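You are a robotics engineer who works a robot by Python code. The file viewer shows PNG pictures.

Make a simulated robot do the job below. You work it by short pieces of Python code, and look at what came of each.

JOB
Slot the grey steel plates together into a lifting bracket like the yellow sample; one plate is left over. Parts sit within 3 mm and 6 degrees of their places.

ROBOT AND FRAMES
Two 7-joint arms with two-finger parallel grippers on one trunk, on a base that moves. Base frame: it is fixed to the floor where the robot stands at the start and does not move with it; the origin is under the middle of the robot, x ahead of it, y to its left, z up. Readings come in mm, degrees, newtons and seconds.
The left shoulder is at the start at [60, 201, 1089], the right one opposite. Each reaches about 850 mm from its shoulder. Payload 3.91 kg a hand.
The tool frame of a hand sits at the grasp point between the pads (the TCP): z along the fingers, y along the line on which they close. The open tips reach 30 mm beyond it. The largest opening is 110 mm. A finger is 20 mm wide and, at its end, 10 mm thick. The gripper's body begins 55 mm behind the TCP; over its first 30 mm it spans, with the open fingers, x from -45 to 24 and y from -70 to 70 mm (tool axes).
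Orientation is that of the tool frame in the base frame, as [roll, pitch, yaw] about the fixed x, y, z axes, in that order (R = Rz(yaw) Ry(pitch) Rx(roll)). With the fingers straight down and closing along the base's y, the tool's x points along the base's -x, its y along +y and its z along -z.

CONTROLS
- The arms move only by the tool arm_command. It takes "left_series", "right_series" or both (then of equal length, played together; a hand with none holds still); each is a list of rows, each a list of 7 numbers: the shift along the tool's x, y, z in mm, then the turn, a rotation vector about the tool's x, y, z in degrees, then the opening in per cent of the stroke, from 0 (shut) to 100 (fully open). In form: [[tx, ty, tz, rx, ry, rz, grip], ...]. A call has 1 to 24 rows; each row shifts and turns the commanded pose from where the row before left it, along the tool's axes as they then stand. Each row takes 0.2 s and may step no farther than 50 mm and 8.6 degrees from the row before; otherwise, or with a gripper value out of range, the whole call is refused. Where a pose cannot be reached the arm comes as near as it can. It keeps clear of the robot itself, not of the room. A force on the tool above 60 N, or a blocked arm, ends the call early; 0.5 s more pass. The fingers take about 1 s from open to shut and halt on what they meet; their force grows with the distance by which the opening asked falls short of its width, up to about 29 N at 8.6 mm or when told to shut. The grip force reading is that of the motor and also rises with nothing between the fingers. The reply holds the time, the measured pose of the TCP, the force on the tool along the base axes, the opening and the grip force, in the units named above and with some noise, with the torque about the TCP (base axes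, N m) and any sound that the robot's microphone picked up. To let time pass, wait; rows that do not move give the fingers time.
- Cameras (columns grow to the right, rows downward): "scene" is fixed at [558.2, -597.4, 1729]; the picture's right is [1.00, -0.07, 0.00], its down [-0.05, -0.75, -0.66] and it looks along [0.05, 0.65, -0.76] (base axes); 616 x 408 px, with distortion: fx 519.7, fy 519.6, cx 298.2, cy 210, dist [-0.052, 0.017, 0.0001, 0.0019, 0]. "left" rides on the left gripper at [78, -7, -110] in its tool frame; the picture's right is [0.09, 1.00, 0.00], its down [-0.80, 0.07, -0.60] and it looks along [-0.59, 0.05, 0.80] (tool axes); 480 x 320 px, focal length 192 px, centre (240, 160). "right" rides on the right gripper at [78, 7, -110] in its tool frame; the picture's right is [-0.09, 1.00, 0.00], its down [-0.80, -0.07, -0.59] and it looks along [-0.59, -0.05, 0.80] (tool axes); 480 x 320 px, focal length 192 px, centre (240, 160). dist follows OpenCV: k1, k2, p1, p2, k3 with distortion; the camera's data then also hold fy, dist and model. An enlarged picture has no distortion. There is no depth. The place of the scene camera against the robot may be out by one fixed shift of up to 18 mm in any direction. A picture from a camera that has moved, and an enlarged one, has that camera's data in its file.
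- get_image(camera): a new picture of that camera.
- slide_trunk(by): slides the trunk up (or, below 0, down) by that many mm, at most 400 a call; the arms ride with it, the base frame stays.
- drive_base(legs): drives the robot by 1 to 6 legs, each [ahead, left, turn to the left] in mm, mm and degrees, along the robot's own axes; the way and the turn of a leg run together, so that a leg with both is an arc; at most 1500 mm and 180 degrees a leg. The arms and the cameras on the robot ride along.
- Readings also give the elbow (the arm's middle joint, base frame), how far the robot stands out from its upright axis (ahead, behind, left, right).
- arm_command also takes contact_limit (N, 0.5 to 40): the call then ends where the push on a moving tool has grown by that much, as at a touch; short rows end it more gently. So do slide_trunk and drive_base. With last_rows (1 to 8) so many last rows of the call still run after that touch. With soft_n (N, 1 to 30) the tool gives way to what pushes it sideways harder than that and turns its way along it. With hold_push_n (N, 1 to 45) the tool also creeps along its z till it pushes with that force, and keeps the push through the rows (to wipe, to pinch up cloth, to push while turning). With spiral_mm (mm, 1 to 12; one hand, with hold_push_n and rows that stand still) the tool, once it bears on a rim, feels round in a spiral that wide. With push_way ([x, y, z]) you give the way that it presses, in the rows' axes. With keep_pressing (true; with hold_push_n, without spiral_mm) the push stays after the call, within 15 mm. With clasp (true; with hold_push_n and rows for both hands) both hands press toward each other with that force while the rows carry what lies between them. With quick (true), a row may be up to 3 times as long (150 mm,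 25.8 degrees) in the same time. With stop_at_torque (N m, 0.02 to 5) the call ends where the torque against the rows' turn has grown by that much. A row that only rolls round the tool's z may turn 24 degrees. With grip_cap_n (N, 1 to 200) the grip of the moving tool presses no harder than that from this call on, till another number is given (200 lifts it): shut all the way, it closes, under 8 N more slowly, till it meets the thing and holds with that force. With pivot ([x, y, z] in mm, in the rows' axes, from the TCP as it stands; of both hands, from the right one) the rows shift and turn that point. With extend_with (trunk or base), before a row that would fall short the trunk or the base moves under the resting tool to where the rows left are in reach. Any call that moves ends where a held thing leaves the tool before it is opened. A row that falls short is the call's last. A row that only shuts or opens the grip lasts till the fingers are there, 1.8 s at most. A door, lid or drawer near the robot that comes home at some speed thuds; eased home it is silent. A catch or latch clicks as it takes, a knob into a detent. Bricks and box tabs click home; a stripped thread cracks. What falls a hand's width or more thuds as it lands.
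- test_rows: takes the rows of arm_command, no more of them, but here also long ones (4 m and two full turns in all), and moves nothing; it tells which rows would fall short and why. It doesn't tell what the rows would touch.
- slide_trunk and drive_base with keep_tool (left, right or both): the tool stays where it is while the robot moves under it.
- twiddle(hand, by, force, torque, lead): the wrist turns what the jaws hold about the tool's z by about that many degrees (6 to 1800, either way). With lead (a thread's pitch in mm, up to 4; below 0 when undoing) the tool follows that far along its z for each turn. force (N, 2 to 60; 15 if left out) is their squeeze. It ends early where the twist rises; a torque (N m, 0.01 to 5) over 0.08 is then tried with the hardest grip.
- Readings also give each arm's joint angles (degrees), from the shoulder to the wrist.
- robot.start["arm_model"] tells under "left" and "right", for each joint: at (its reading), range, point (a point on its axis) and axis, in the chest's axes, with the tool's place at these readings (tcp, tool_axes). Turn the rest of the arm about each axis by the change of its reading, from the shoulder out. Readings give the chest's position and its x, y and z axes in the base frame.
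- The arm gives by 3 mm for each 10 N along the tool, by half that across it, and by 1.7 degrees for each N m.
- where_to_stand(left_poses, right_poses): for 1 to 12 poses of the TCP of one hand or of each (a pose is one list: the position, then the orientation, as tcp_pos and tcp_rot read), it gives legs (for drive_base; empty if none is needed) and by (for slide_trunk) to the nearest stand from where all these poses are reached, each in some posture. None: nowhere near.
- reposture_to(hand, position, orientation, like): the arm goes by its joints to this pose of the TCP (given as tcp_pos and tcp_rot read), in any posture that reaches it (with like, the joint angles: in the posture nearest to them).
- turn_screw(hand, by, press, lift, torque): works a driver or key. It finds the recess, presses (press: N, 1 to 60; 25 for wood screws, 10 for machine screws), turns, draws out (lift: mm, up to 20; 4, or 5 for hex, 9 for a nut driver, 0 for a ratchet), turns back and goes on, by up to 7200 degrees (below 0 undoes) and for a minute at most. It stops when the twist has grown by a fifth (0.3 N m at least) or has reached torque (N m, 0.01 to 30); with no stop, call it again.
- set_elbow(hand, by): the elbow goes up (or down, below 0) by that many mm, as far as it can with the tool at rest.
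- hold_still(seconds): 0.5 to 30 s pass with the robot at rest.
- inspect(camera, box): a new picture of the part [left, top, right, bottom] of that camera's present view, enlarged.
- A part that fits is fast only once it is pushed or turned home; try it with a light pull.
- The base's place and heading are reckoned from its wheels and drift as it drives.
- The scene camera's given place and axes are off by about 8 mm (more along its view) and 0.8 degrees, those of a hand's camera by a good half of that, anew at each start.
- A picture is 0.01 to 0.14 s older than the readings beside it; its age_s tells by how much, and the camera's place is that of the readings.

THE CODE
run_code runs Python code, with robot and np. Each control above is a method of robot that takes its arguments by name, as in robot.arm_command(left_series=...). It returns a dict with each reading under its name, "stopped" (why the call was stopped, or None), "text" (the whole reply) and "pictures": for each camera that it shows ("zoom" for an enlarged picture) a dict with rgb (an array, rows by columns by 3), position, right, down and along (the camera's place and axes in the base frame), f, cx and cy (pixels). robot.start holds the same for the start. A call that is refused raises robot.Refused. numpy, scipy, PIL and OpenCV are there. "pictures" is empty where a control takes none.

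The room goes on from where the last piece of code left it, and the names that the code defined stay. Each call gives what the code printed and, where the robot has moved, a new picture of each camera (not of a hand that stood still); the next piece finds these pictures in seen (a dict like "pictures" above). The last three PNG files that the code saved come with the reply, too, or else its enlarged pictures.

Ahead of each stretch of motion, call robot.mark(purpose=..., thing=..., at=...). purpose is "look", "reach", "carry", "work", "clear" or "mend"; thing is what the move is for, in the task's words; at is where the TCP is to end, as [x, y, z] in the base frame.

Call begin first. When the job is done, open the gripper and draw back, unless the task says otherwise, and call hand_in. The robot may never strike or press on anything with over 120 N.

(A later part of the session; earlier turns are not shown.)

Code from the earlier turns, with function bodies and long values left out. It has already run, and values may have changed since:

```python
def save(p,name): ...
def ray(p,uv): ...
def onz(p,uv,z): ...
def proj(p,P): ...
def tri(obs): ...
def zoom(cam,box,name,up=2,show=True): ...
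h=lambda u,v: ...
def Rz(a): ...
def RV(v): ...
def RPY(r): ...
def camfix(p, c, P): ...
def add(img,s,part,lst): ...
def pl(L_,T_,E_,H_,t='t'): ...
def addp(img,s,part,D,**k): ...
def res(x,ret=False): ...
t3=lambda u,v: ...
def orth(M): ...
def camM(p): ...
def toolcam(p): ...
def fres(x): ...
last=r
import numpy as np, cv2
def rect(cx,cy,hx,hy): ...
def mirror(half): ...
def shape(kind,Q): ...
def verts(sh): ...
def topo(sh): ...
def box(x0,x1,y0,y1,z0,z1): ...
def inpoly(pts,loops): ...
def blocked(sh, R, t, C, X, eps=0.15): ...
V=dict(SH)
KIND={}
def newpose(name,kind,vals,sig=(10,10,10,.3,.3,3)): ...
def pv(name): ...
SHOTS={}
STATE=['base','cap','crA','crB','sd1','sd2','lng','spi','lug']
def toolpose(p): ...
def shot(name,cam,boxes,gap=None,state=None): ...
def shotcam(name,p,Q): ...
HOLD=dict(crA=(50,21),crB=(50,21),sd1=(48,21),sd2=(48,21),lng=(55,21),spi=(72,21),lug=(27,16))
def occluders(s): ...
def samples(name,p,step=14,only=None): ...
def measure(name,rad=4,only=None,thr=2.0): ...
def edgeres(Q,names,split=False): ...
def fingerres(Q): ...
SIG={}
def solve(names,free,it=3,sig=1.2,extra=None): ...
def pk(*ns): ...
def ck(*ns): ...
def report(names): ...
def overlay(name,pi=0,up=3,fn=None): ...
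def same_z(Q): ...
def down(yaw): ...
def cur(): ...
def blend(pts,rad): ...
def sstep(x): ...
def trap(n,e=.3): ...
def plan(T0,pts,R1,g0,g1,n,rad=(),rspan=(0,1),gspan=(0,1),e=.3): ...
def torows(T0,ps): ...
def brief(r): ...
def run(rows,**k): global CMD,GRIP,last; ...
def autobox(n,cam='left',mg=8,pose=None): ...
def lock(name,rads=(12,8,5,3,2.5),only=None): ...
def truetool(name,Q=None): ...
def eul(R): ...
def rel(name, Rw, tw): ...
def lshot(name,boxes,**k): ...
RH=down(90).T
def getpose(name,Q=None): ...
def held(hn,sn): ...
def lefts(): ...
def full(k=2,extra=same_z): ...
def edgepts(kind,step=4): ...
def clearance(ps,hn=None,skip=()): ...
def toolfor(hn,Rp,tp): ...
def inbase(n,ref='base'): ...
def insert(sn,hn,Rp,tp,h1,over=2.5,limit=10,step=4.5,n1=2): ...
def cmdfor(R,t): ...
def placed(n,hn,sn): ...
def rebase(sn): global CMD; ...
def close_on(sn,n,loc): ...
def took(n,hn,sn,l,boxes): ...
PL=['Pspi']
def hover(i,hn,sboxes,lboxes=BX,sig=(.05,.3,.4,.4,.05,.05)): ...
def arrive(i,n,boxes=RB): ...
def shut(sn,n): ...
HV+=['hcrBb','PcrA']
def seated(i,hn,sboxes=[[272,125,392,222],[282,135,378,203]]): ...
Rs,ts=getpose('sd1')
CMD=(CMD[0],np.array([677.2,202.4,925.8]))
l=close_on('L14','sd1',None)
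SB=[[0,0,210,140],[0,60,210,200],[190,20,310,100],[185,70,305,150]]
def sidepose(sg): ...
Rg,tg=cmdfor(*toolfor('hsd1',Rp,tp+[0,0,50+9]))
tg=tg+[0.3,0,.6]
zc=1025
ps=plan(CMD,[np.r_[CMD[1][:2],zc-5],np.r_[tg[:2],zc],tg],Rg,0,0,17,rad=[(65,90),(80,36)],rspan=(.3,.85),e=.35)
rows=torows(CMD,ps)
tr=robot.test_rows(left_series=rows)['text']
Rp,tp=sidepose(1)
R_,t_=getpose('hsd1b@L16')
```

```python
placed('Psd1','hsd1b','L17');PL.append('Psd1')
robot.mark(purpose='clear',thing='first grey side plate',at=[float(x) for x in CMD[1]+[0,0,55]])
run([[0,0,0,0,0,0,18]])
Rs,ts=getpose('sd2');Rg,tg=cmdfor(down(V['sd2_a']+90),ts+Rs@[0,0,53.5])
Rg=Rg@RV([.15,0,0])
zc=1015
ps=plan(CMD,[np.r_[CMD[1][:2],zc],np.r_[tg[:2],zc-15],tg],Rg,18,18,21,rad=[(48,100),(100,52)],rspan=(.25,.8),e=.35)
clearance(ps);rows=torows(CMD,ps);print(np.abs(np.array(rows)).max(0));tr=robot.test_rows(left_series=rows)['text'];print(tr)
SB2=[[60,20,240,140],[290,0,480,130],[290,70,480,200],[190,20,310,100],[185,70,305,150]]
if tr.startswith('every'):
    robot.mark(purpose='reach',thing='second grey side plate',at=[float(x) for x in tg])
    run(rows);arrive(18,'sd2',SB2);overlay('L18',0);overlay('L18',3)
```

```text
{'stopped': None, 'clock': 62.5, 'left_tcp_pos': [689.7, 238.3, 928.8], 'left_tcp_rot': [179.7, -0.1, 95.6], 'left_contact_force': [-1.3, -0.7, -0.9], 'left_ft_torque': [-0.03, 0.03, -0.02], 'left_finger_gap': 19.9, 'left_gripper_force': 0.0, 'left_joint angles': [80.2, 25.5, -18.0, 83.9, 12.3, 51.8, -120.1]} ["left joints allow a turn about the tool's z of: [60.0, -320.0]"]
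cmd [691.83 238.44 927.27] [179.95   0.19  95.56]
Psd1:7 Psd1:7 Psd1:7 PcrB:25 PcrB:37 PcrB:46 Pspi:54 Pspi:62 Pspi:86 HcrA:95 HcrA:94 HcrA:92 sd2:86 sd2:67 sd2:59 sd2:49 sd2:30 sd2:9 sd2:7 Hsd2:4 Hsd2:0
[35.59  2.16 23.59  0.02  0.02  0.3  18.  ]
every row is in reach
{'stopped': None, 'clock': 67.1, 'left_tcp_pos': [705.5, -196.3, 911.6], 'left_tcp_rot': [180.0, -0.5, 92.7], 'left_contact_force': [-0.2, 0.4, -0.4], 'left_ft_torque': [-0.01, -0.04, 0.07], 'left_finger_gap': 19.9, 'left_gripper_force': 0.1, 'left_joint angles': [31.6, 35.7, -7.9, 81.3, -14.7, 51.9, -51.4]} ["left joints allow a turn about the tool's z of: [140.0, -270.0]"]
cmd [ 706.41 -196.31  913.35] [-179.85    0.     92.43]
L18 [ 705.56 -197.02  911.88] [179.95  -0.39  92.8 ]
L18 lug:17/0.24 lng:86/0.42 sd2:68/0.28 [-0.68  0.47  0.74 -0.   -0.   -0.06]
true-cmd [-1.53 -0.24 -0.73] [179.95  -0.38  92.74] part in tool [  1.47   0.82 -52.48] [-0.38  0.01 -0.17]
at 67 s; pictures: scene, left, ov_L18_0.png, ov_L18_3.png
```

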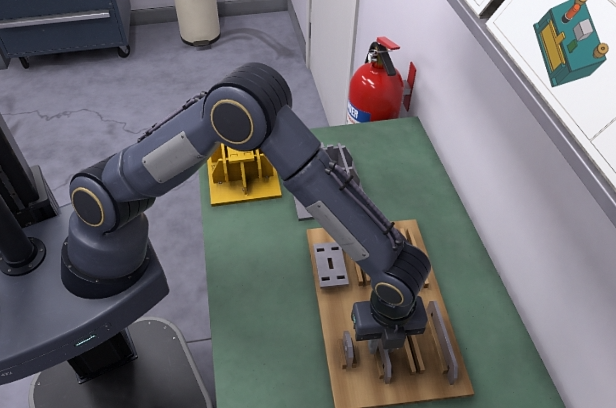

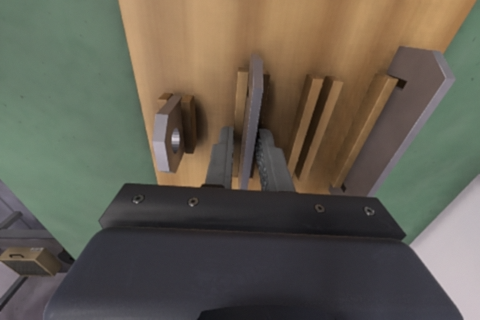

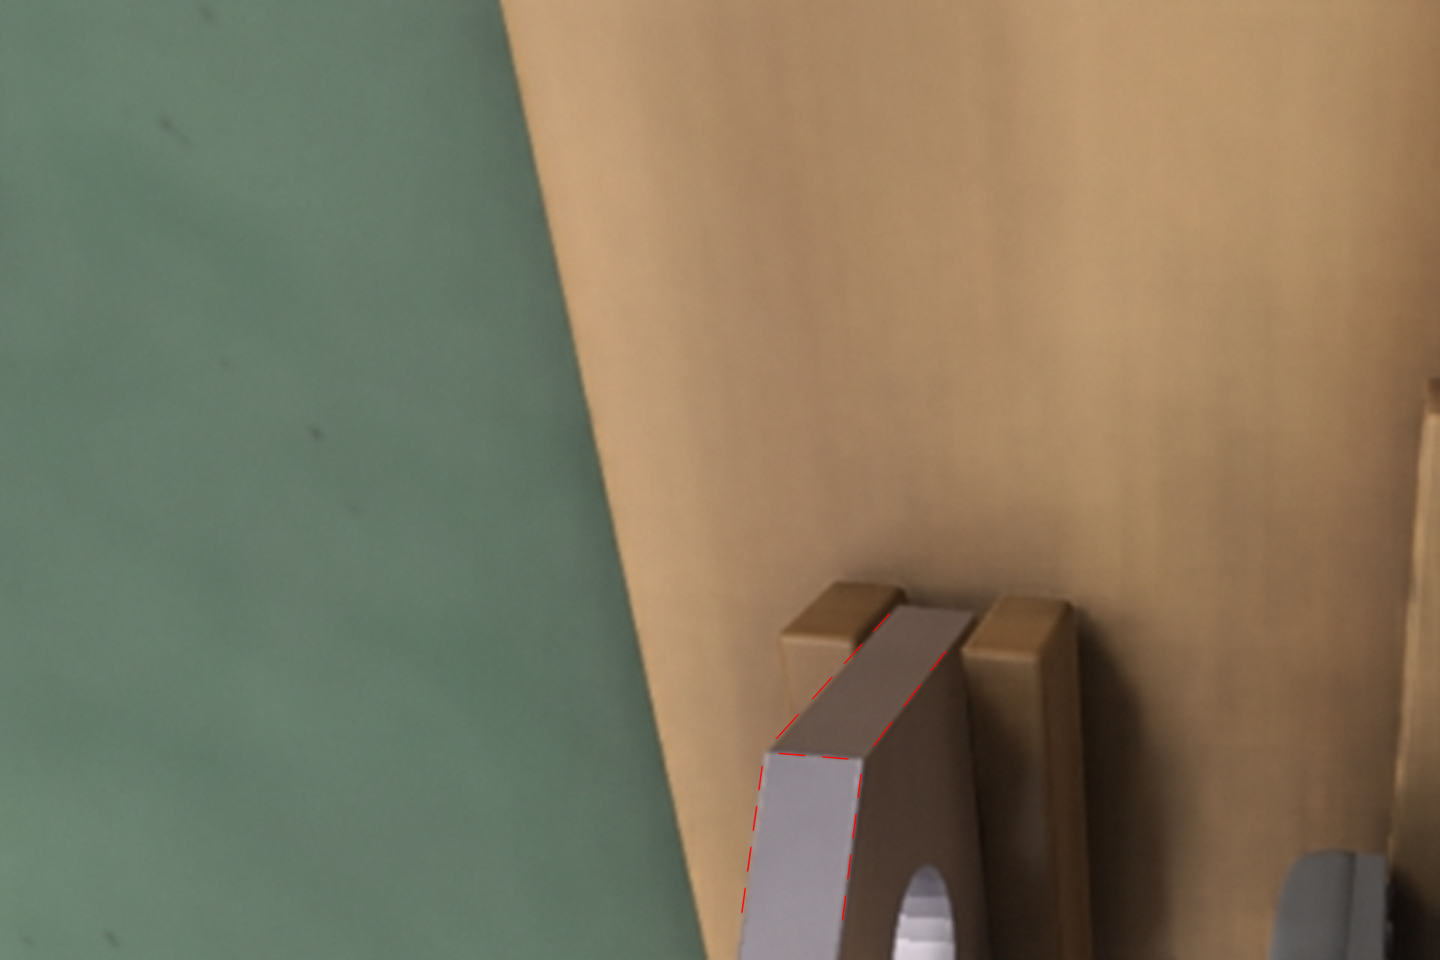

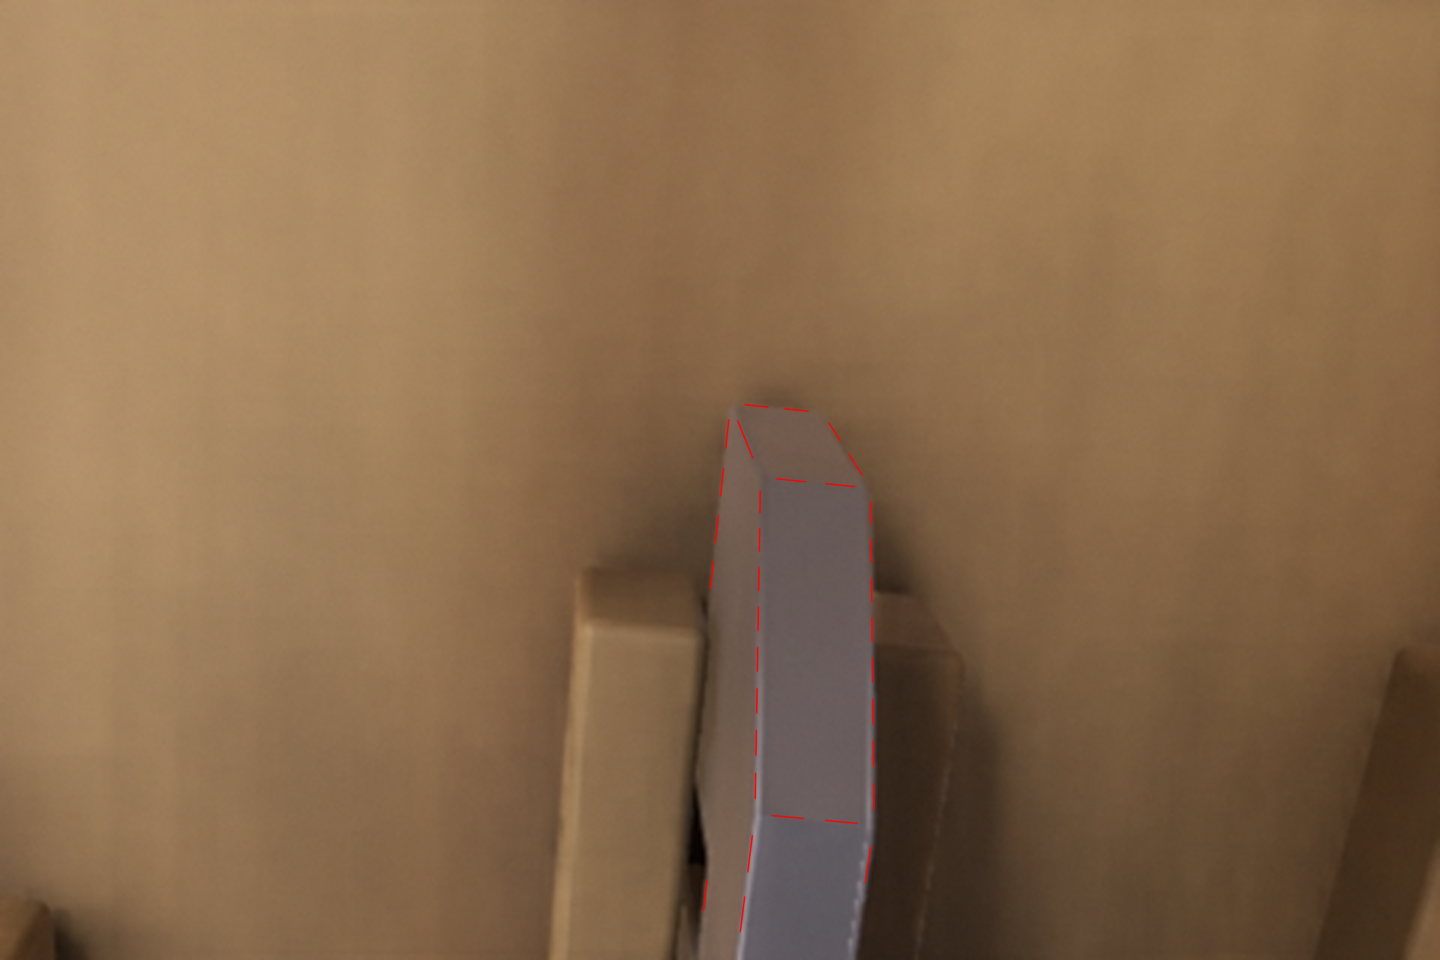

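```python
def close_on(sn,n,dz=0):
    rebase(sn); Rs,ts=getpose(n); R,t=truetool(sn); l=Rs.T@(t-ts); l[0]=0; l[2]+=dz
    Rg,tg=cmdfor(down(V[n+'_a']+90),ts+Rs@l)
    run(torows(CMD,[(Rg,tg,0)])+[[0,0,0,0,0,0,0]]); return l
def took(n,hn,sn,l,boxes,sig=(.05,.5,.5,.15,.05,.05)):
    newpose(hn,KIND[n],(*(-l),0,0,0)); STATE.remove(n); HV.append(hn)
    lshot(sn,boxes,state=STATE+[held(hn,sn)])
    lock(sn,(8,5,3),only=STATE);solve([sn],ck(sn))
    Rs,ts=getpose(n);R,t=truetool(sn);p=RH.T@R.T@(ts-t);e=eul(RH.T@R.T@Rs);print('prior',p,e)
    newpose(hn,KIND[n],(0,p[1],p[2],e[0],0,0),sig)
    for rad in(6,4,2.5): measure(sn,rad); solve([sn],pk(hn)+ck(sn))
    report([sn]);print(hn,pv(hn),np.array([SIG[k] for k in pk(hn)])); inbase(hn+'@'+sn,n)
l=close_on('L18','sd2')
SB2[0]=[80,75,245,185]
took('sd2','hsd2','L19',l,SB2)
assert 4.5<last['left_finger_gap']<7
rebase('L19')
Rp,tp=sidepose(-1)
Rg,tg=cmdfor(*toolfor('hsd2',Rp,tp+[0,0,50+9]));tg=tg+[0,-.6,0]
zc=1030
ps=plan(CMD,[np.r_[CMD[1][:2],zc-5],np.r_[tg[:2],zc],tg],Rg,0,0,20,rad=[(65,100),(80,40)],rspan=(.3,.85),e=.35)
clearance(ps,'hsd2');rows=torows(CMD,ps);print(np.abs(np.array(rows)).max(0),tg);tr=robot.test_rows(left_series=rows)['text'];print(tr)
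if tr.startswith('every'):
    robot.mark(purpose='carry',thing='second grey side plate',at=[float(x) for x in tg-[0,0,59]])
    run(rows)
    BX=[[130,0,300,113],[250,0,420,113],[130,85,300,198],[250,85,420,198],[190,20,310,100],[185,70,305,150]]
    hover(20,'hsd2',[[272,125,392,222],[276,130,372,198]],BX)
    overlay('L20',4);overlay('L20',5);overlay('S20',1,2)
    Rp,tp=sidepose(-1);R_,t_=getpose('hsd2b@L20');print('err',Rp.T@(t_-tp),eul(Rp.T@R_))
```

```text
{'stopped': None, 'clock': 67.6, 'left_tcp_pos': [705.6, -196.1, 912.0], 'left_tcp_rot': [-179.9, 0.0, 92.2], 'left_contact_force': [0.3, 1.7, 1.4], 'left_ft_torque': [-0.12, 0.02, -0.02], 'left_finger_gap': 5.7, 'left_gripper_force': 29.0, 'left_joint angles': [32.4, 35.6, -7.4, 81.1, -14.3, 51.8, -52.6]} ["left joints allow a turn about the tool's z of: [140.0, -270.0]"]
cmd [ 706.46 -197.49  912.32] [180.    -0.    92.43]
L19 [ 706.7  -196.73  913.05] [-179.91    0.19   92.32]
prior [  0.05   0.69 -52.88] [ 0.22 -0.13  0.33]
L19 lug:46/0.30 lng:86/0.51 hsd2@L19:64/0.33 [-0.3   0.94 -0.03 -0.02  0.   -0.07]
hsd2 [ -0.04   0.68 -52.99   0.21  -0.03   0.03] [0.04 0.18 0.4  0.15 0.04 0.04]
hsd2@L19 in sd2 [-0.09 -0.   -0.12] [-0.01  0.1  -0.3 ]
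Hsd2:0 Hsd2:0 Hsd2:12 Hsd2:37 lug:58 lug:65 lug:66 lug:69 lug:88 HcrA:92 Pspi:83 Pspi:58 Pspi:49 PcrB:41 PcrB:40 PcrB:38 PcrB:29 PcrA:16 PcrB:5 PcrB:1
[35.66  6.11 27.02  0.01  0.    0.35  0.  ] [616.03 229.08 989.5 ]
every row is in reach
{'stopped': None, 'clock': 71.9, 'left_tcp_pos': [615.4, 230.8, 989.0], 'left_tcp_rot': [180.0, 0.2, 95.3], 'left_contact_force': [-0.2, 0.3, -3.4], 'left_ft_torque': [-0.03, -0.01, 0.01], 'left_finger_gap': 5.7, 'left_gripper_force': 29.0, 'left_joint angles': [70.9, 10.5, -30.6, 98.3, 11.3, 53.3, -124.6]} ["left joints allow a turn about the tool's z of: [50.0, -330.0]"]
cmd [616.03 229.08 989.5 ] [-179.97    0.21   95.39]
L20 [616.15 228.42 989.87] [179.93   0.27  95.44]
L20 base:130/0.09 Pspi:233/0.25 PcrA:229/0.25 hsd2b@L20:163/0.17 Psd1:65/0.32 PcrB:55/0.23 [-0.47  1.28 -0.16  0.04  0.12 -0.05]
S20 base:161/0.13 Pspi:93/0.12 PcrA:129/0.18 PcrB:175/0.20 Psd1:85/0.16 hsd2b@L20:71/0.17 []
base [653.19 234.55 857.81  -0.    -0.     5.8 ]
hsd2b [ -0.05   0.66 -52.72   0.17  -0.04   0.04] [-0.01 -0.02  0.27 -0.04 -0.01  0.01]
Pspi in base [0.33 0.53 0.51] [ 0.1  -0.02 -0.  ]
PcrA in base [ 0.69 35.63  0.37] [-0.03 -0.05 90.29]
PcrB in base [  0.35 -34.33   0.27] [ 0.02  0.03 90.  ]
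Psd1 in base [38.88  0.32 20.29] [-0.02 -0.21 -0.12]
hsd2b@L20 in base [-37.89  -0.58  79.19] [-0.05  0.01 -0.37]
true-cmd [-0.34  0.62  0.22] [-179.96    0.22   95.39]
err [-0.42 -1.13 59.19] [-0.05  0.01 -0.13]
at 72 s; pictures: scene, left, ov_L20_4.png, ov_L20_5.png, ov_S20_1.png
```

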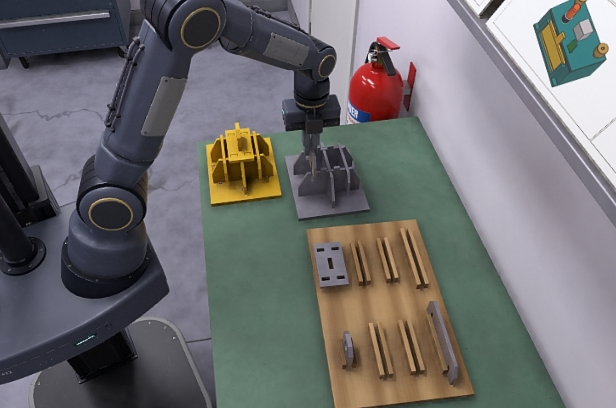

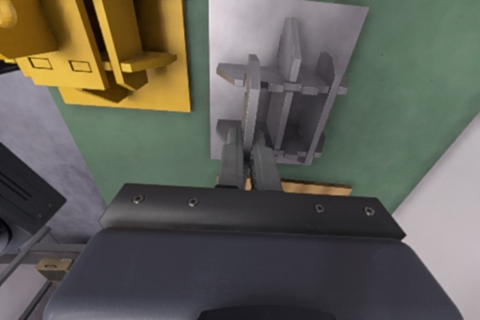

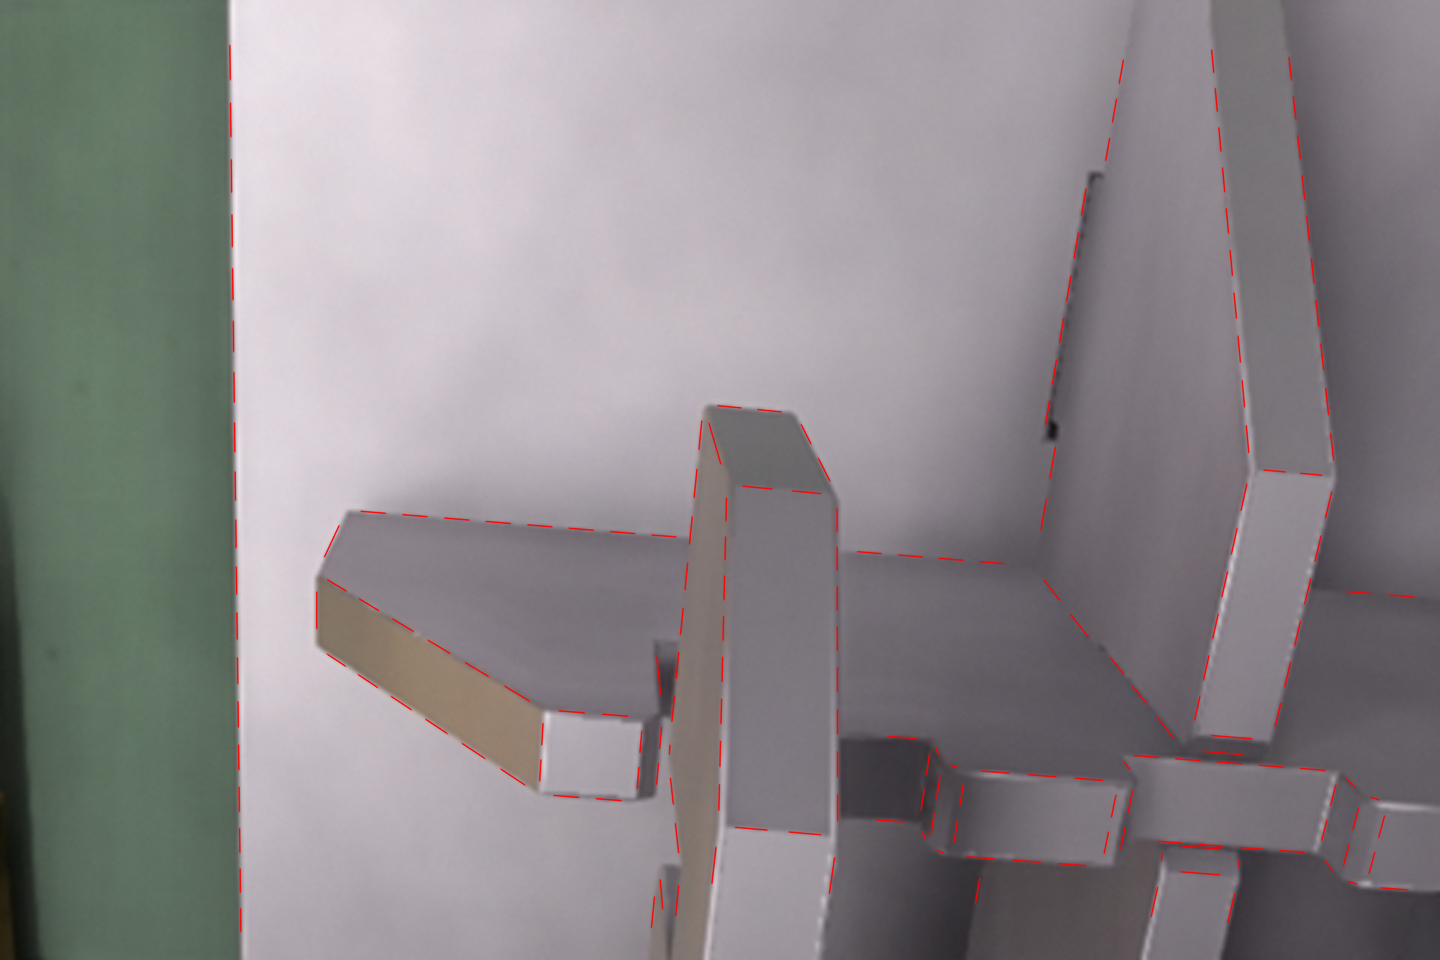

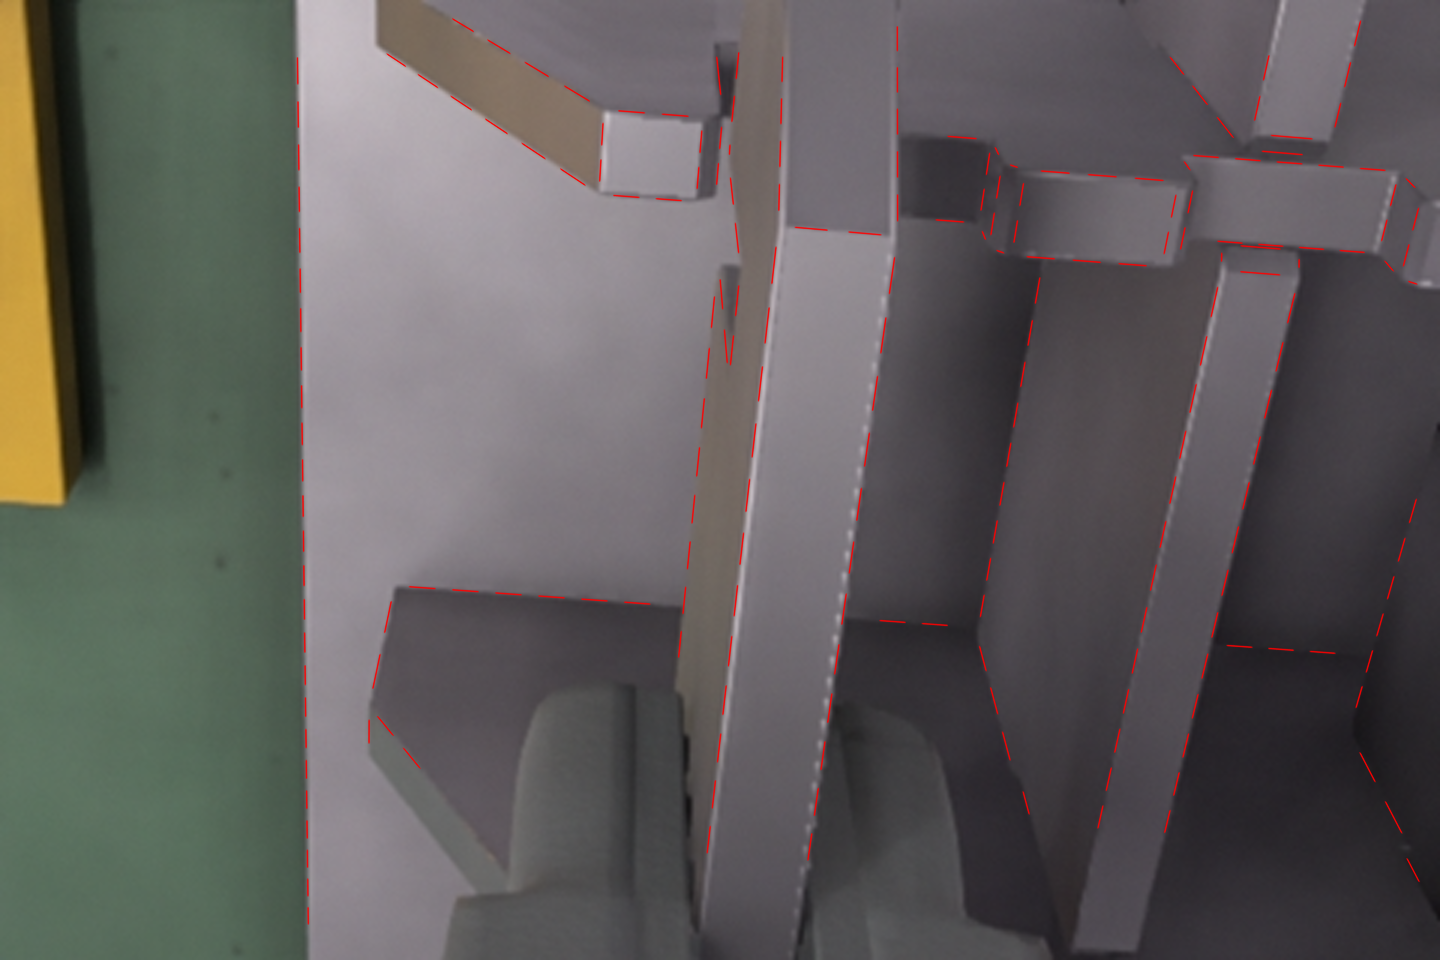

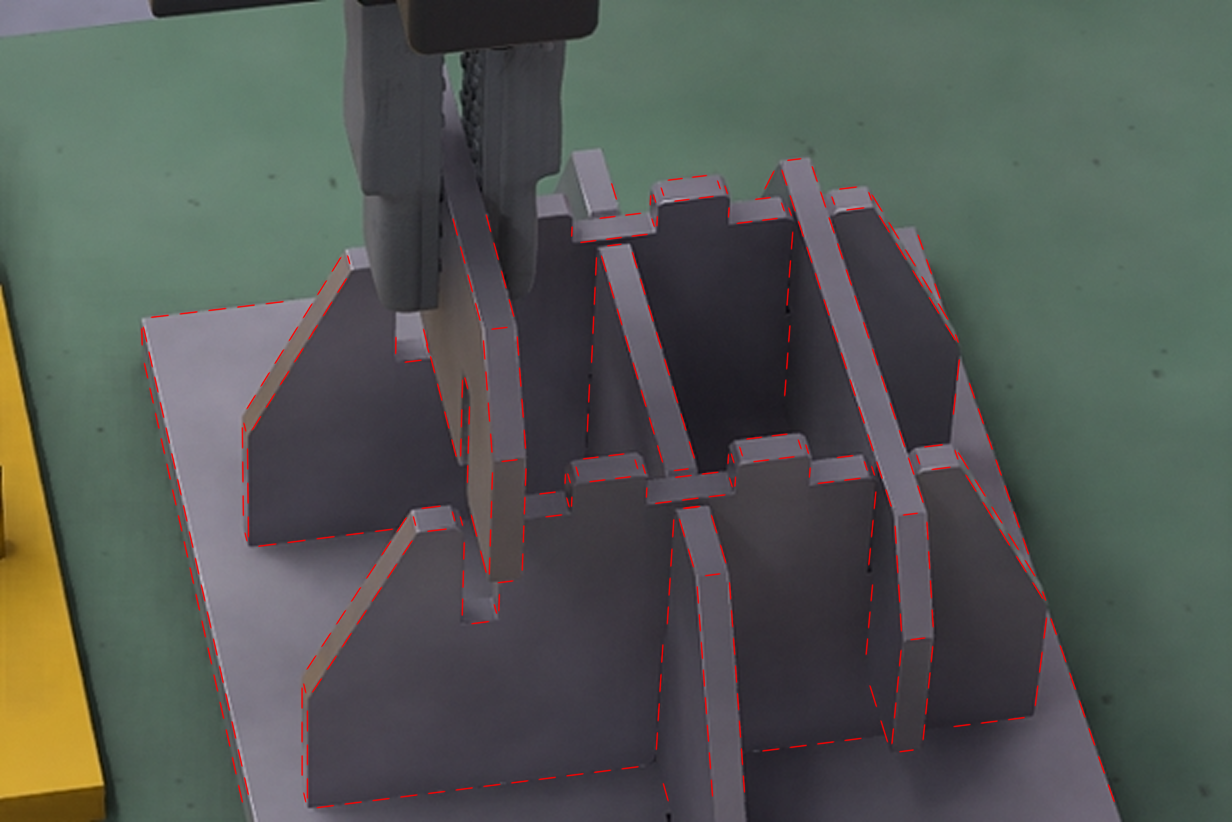

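```python
insert('L20','hsd2b',Rp,tp,53,step=5,limit=10,over=2)
seated(21,'hsd2b')
```

```text
seat tcp [615.99 230.82 930.53] 13
{'stopped': None, 'clock': 74.8, 'left_tcp_pos': [616.8, 230.7, 930.6], 'left_tcp_rot': [-179.9, 0.1, 95.9], 'left_contact_force': [-1.0, -1.4, 1.0], 'left_ft_torque': [0.07, 0.04, 0.0], 'left_finger_gap': 5.7, 'left_gripper_force': 28.6, 'left_joint angles': [74.0, 18.0, -28.7, 100.4, 17.3, 45.1, -129.0]} ["left joints allow a turn about the tool's z of: [50.0, -340.0]"]
cmd [616.33 230.2  928.31] [-179.98    0.16   95.51]
L21 [615.94 230.88 930.6 ] [179.99   0.29  95.89]
L21 base:116/0.07 Pspi:120/0.28 PcrA:281/0.28 hsd2b@L21:137/0.28 Psd1:72/0.40 PcrB:3/0.21 [0.14 0.43 0.37 0.03 0.02 0.02]
S21 base:140/0.18 Pspi:71/0.19 PcrA:25/0.31 PcrB:180/0.22 Psd1:56/0.18 hsd2b@L21:52/0.23 []
Pspi in base [0.4  0.53 0.25] [-0.02 -0.13 -0.02]
PcrA in base [ 0.58 35.66  0.2 ] [-0.03  0.06 90.14]
PcrB in base [  0.4  -34.46   0.54] [-0.01 -0.07 90.04]
Psd1 in base [38.88  0.41 20.25] [-0.04 -0.24  0.04]
hsd2b@L21 in base [-37.31   0.95  20.43] [-0.08 -0.03  0.15]
true-cmd [-0.26  1.11  2.65]
at 75 s; pictures: scene, left, ov_L21_5.png, ov_S21_1.png
```

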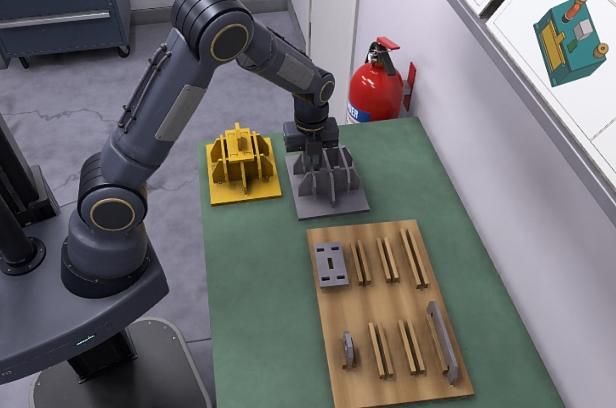

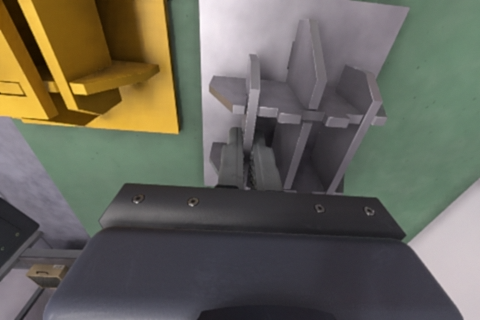

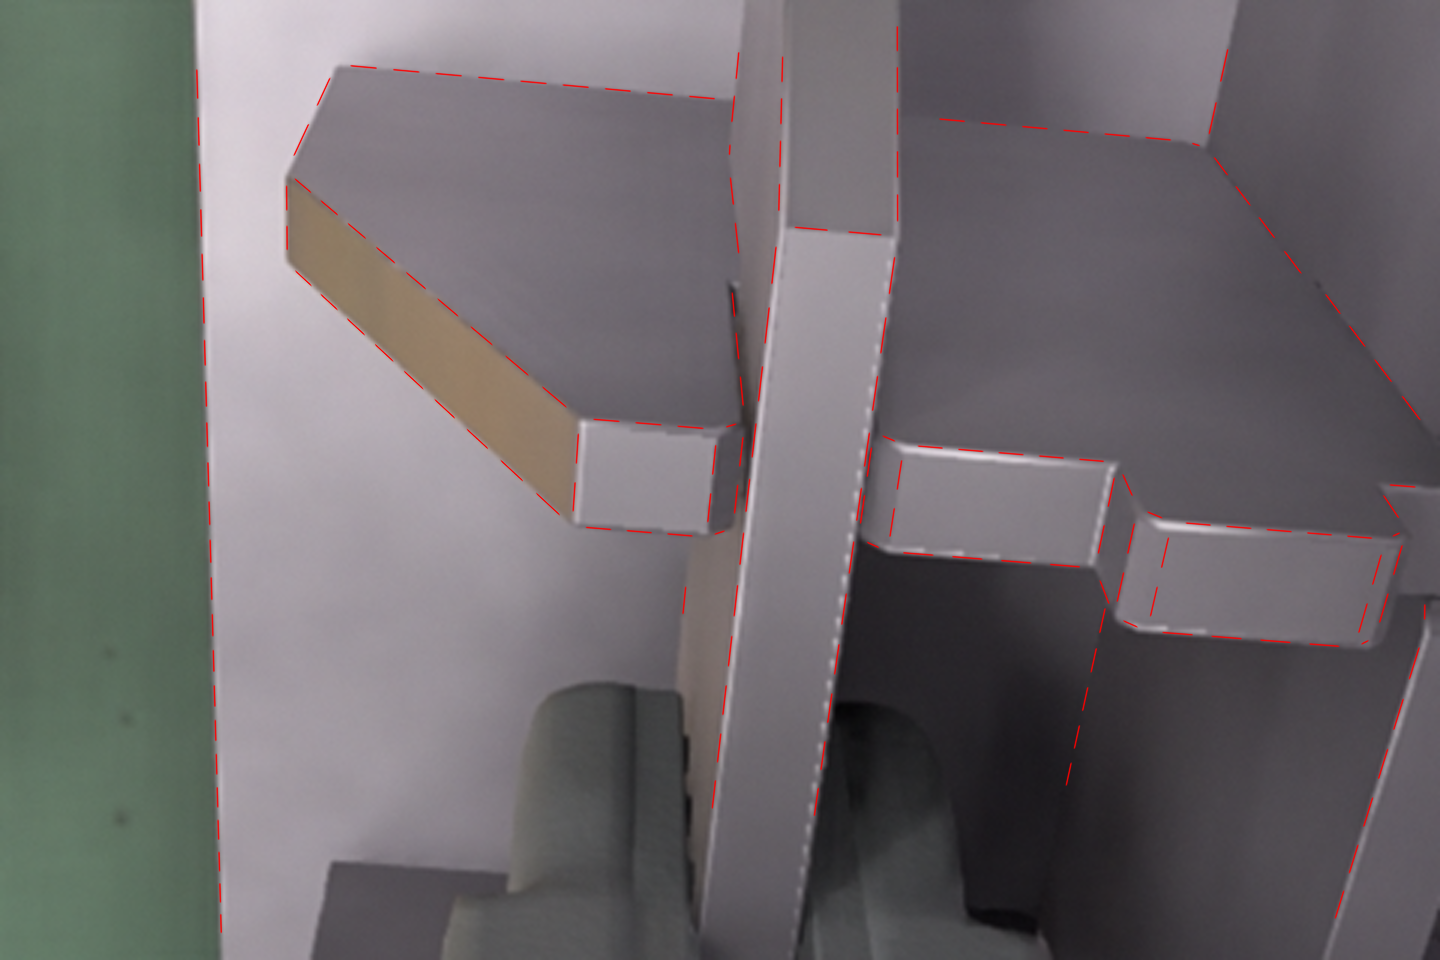

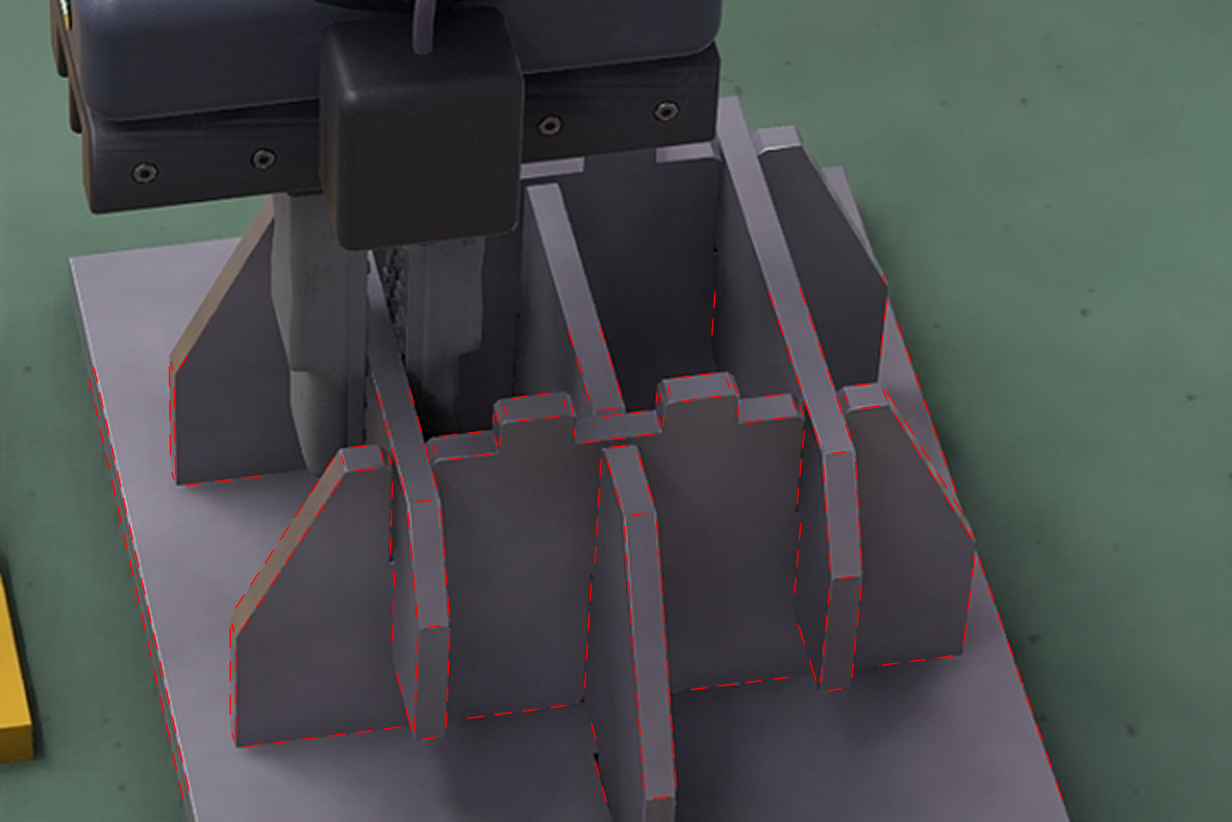

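```python
placed('Psd2','hsd2b','L21');PL.append('Psd2')
for k in HOLD: HOLD[k]=(HOLD[k][0],17 if k!='lug' else 14)
robot.mark(purpose='clear',thing='second grey side plate',at=[float(x) for x in CMD[1]+[0,0,55]])
run([[0,0,0,0,0,0,18]])
Rs,ts=getpose('cap');Rg,tg=cmdfor(down(V['cap_a']+90),ts+Rs@[0,0,36])
zc=1012
ps=plan(CMD,[np.r_[CMD[1][:2],zc],np.r_[tg[:2],zc-25],tg],Rg,18,60,17,rad=[(46,80),(90,60)],rspan=(.25,.8),gspan=(.3,.65),e=.35)
clearance(ps);rows=torows(CMD,ps);print(np.abs(np.array(rows)).max(0));tr=robot.test_rows(left_series=rows)['text'];print(tr)
CB=[[170,45,330,152],[150,95,310,202],[185,110,305,190]]
if tr.startswith('every'):
    robot.mark(purpose='reach',thing='grey cap plate',at=[float(x) for x in tg-[0,0,4]])
    run(rows);arrive(22,'cap',CB);overlay('L22',0);overlay('L22',2)
    shot('S22','scene',[[290,215,380,295]],state=['cap']);overlay('S22',0,2)
```

```text
{'stopped': None, 'clock': 76.3, 'left_tcp_pos': [616.4, 230.9, 930.5], 'left_tcp_rot': [180.0, 0.3, 95.9], 'left_contact_force': [0.0, 1.1, 0.1], 'left_ft_torque': [0.03, 0.01, 0.0], 'left_finger_gap': 19.8, 'left_gripper_force': 0.0, 'left_joint angles': [74.0, 18.1, -28.7, 100.2, 17.2, 45.2, -129.0]} ["left joints allow a turn about the tool's z of: [50.0, -340.0]"]
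cmd [616.33 230.2  928.31] [-179.98    0.16   95.51]
sample:0 Psd2:7 Psd2:7 PcrB:24 PcrB:34 PcrB:39 Pspi:46 Pspi:45 Pspi:58 Pspi:79 HcrA:79 HcrA:67 HcrA:48 HcrA:27 HcrA:10 HcrA:3 HcrA:3
[28.26  0.81 22.12  0.    0.02  0.35 60.  ]
every row is in reach
{'stopped': None, 'clock': 79.9, 'left_tcp_pos': [638.6, -9.0, 902.7], 'left_tcp_rot': [179.9, 0.0, 92.7], 'left_contact_force': [-0.1, -0.7, 0.5], 'left_ft_torque': [0.0, -0.01, -0.02], 'left_finger_gap': 65.8, 'left_gripper_force': 0.1, 'left_joint angles': [45.6, 19.0, -16.6, 108.9, -7.7, 35.5, -76.7]} ["left joints allow a turn about the tool's z of: [140.0, -310.0]"]
cmd [637.92  -9.07 903.66] [-180.     0.    92.5]
L22 [639.42  -9.29 903.95] [179.84   0.02  92.81]
L22 cap:322/0.19 [-0.4   0.81 -0.62 -0.01  0.01  0.03]
true-cmd [ 1.11  0.59 -0.33] [179.85   0.03  92.84] part in tool [ -1.27   0.49 -35.36] [ 0.03  0.15 -0.2 ]
at 80 s; pictures: scene, left, ov_L22_0.png, ov_L22_2.png, ov_S22_0.png
```

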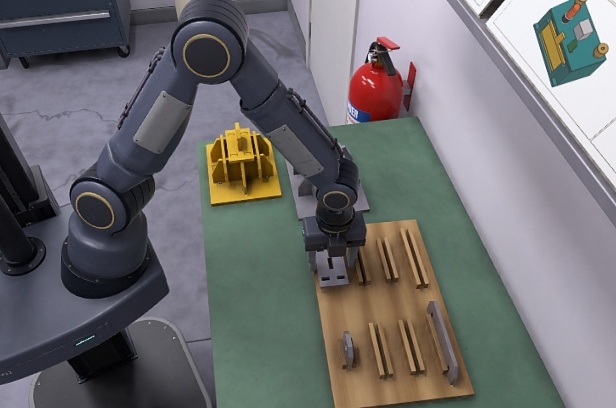

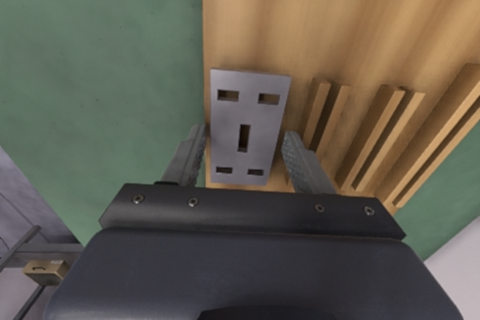

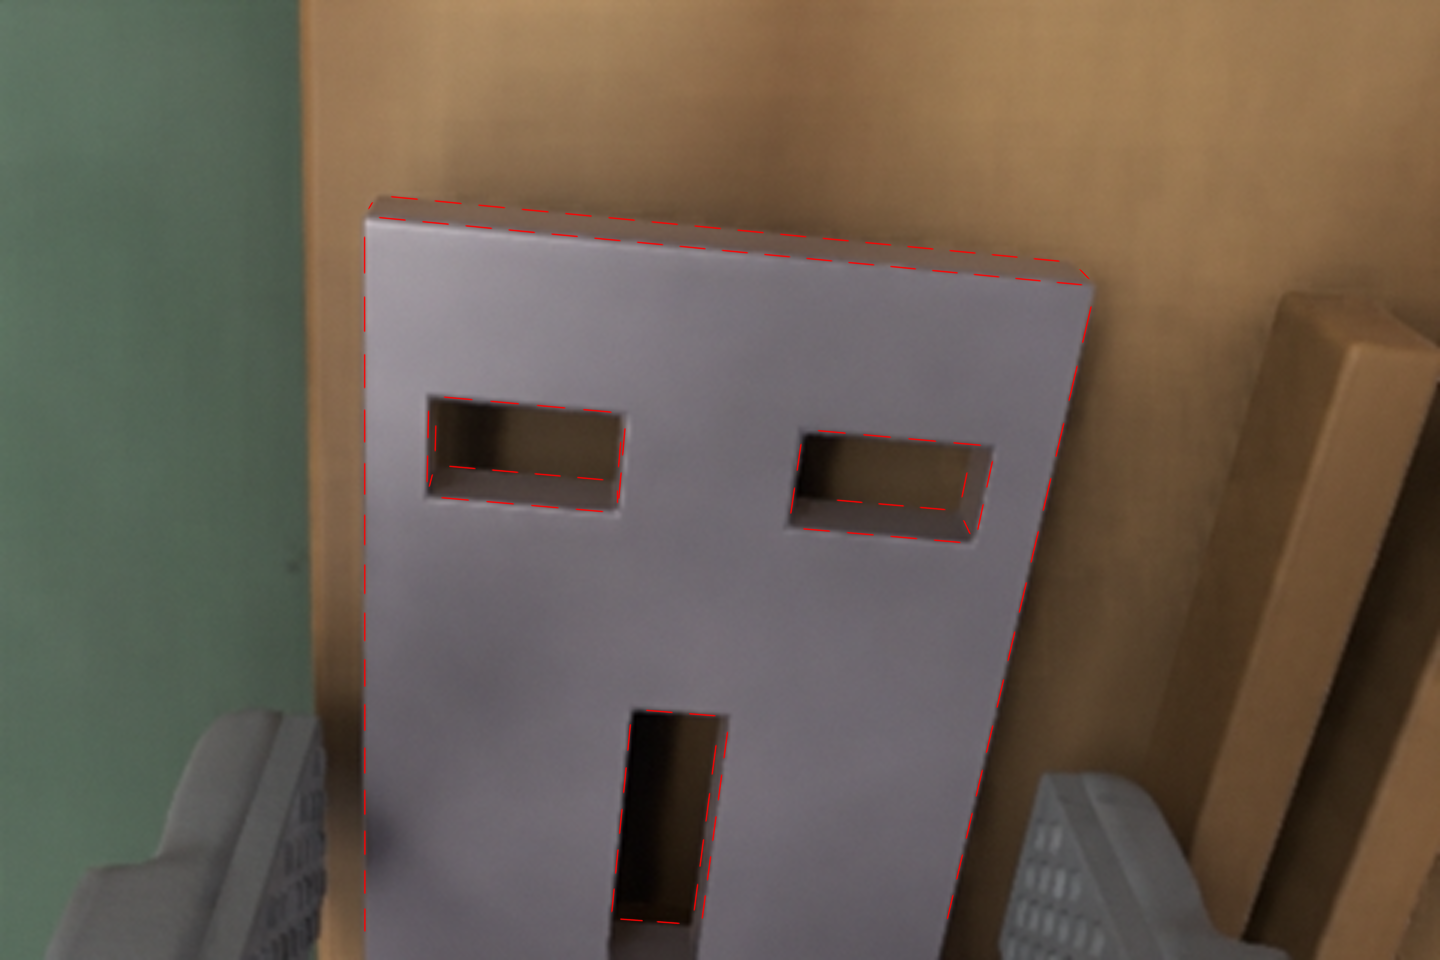

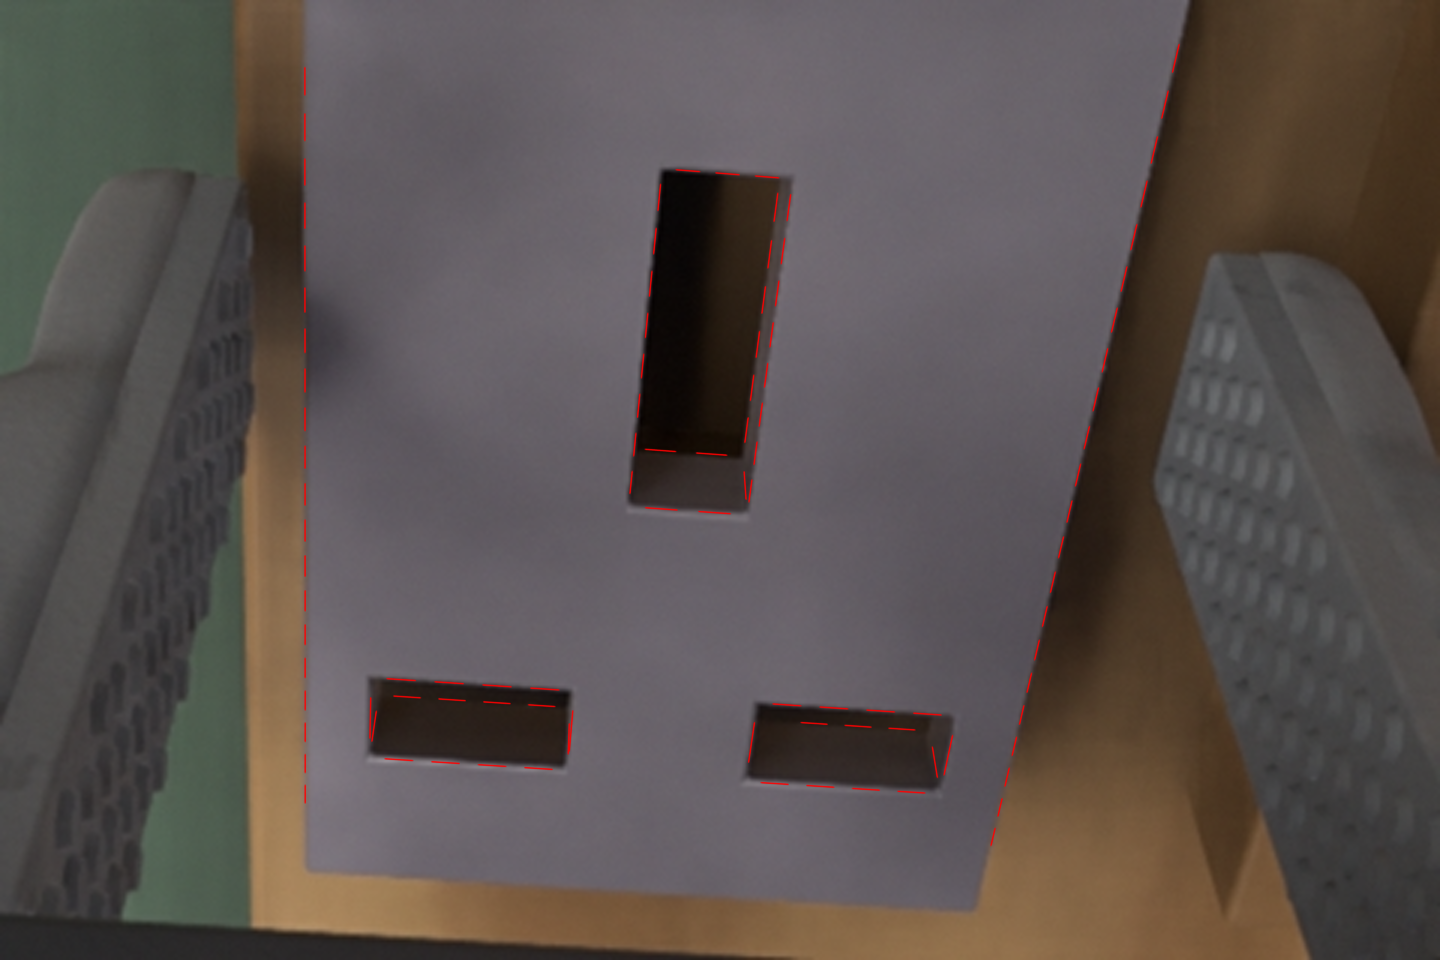

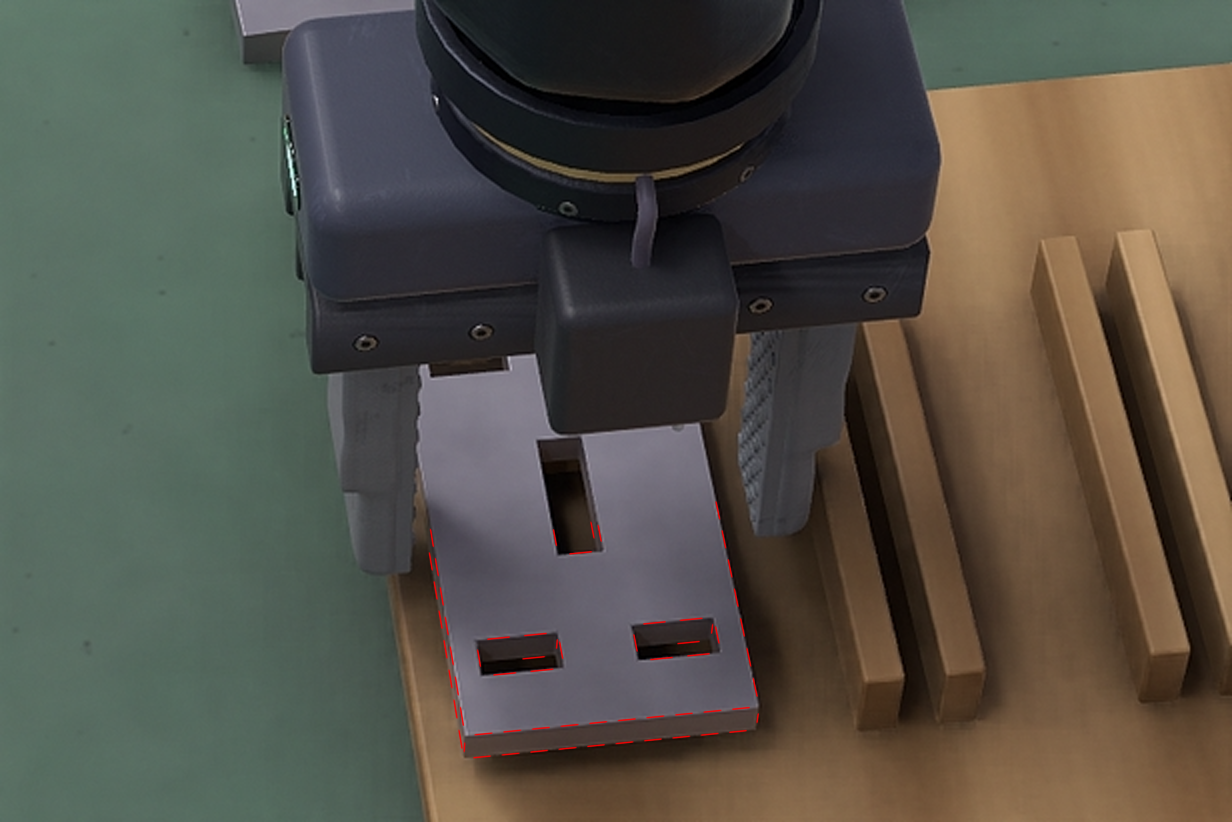

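```python
cS=shotcam('S22',SHOTS['S22']['pics'][0],V);cL=shotcam('L22',SHOTS['L22']['pics'][2],V)
Rs,ts=getpose('cap');R,t=truetool('L22')
for a,b in [((757,536),(1153,482)),((411,573),(247,425))]:
    X,e=tri([(cS,h(*a)),(cL,t3(*b))]);print(Rs.T@(X-ts),R.T@(X-t),e)
```

```text
[ 35.06 -10.8    3.79] [-10.44  33.76  31.67] [0.18, 0.18]
[-32.62 -11.53   3.76] [-10.93 -33.93  31.52] [0.06, 0.06]
at 80 s; pictures: none, as the robot has not moved
```

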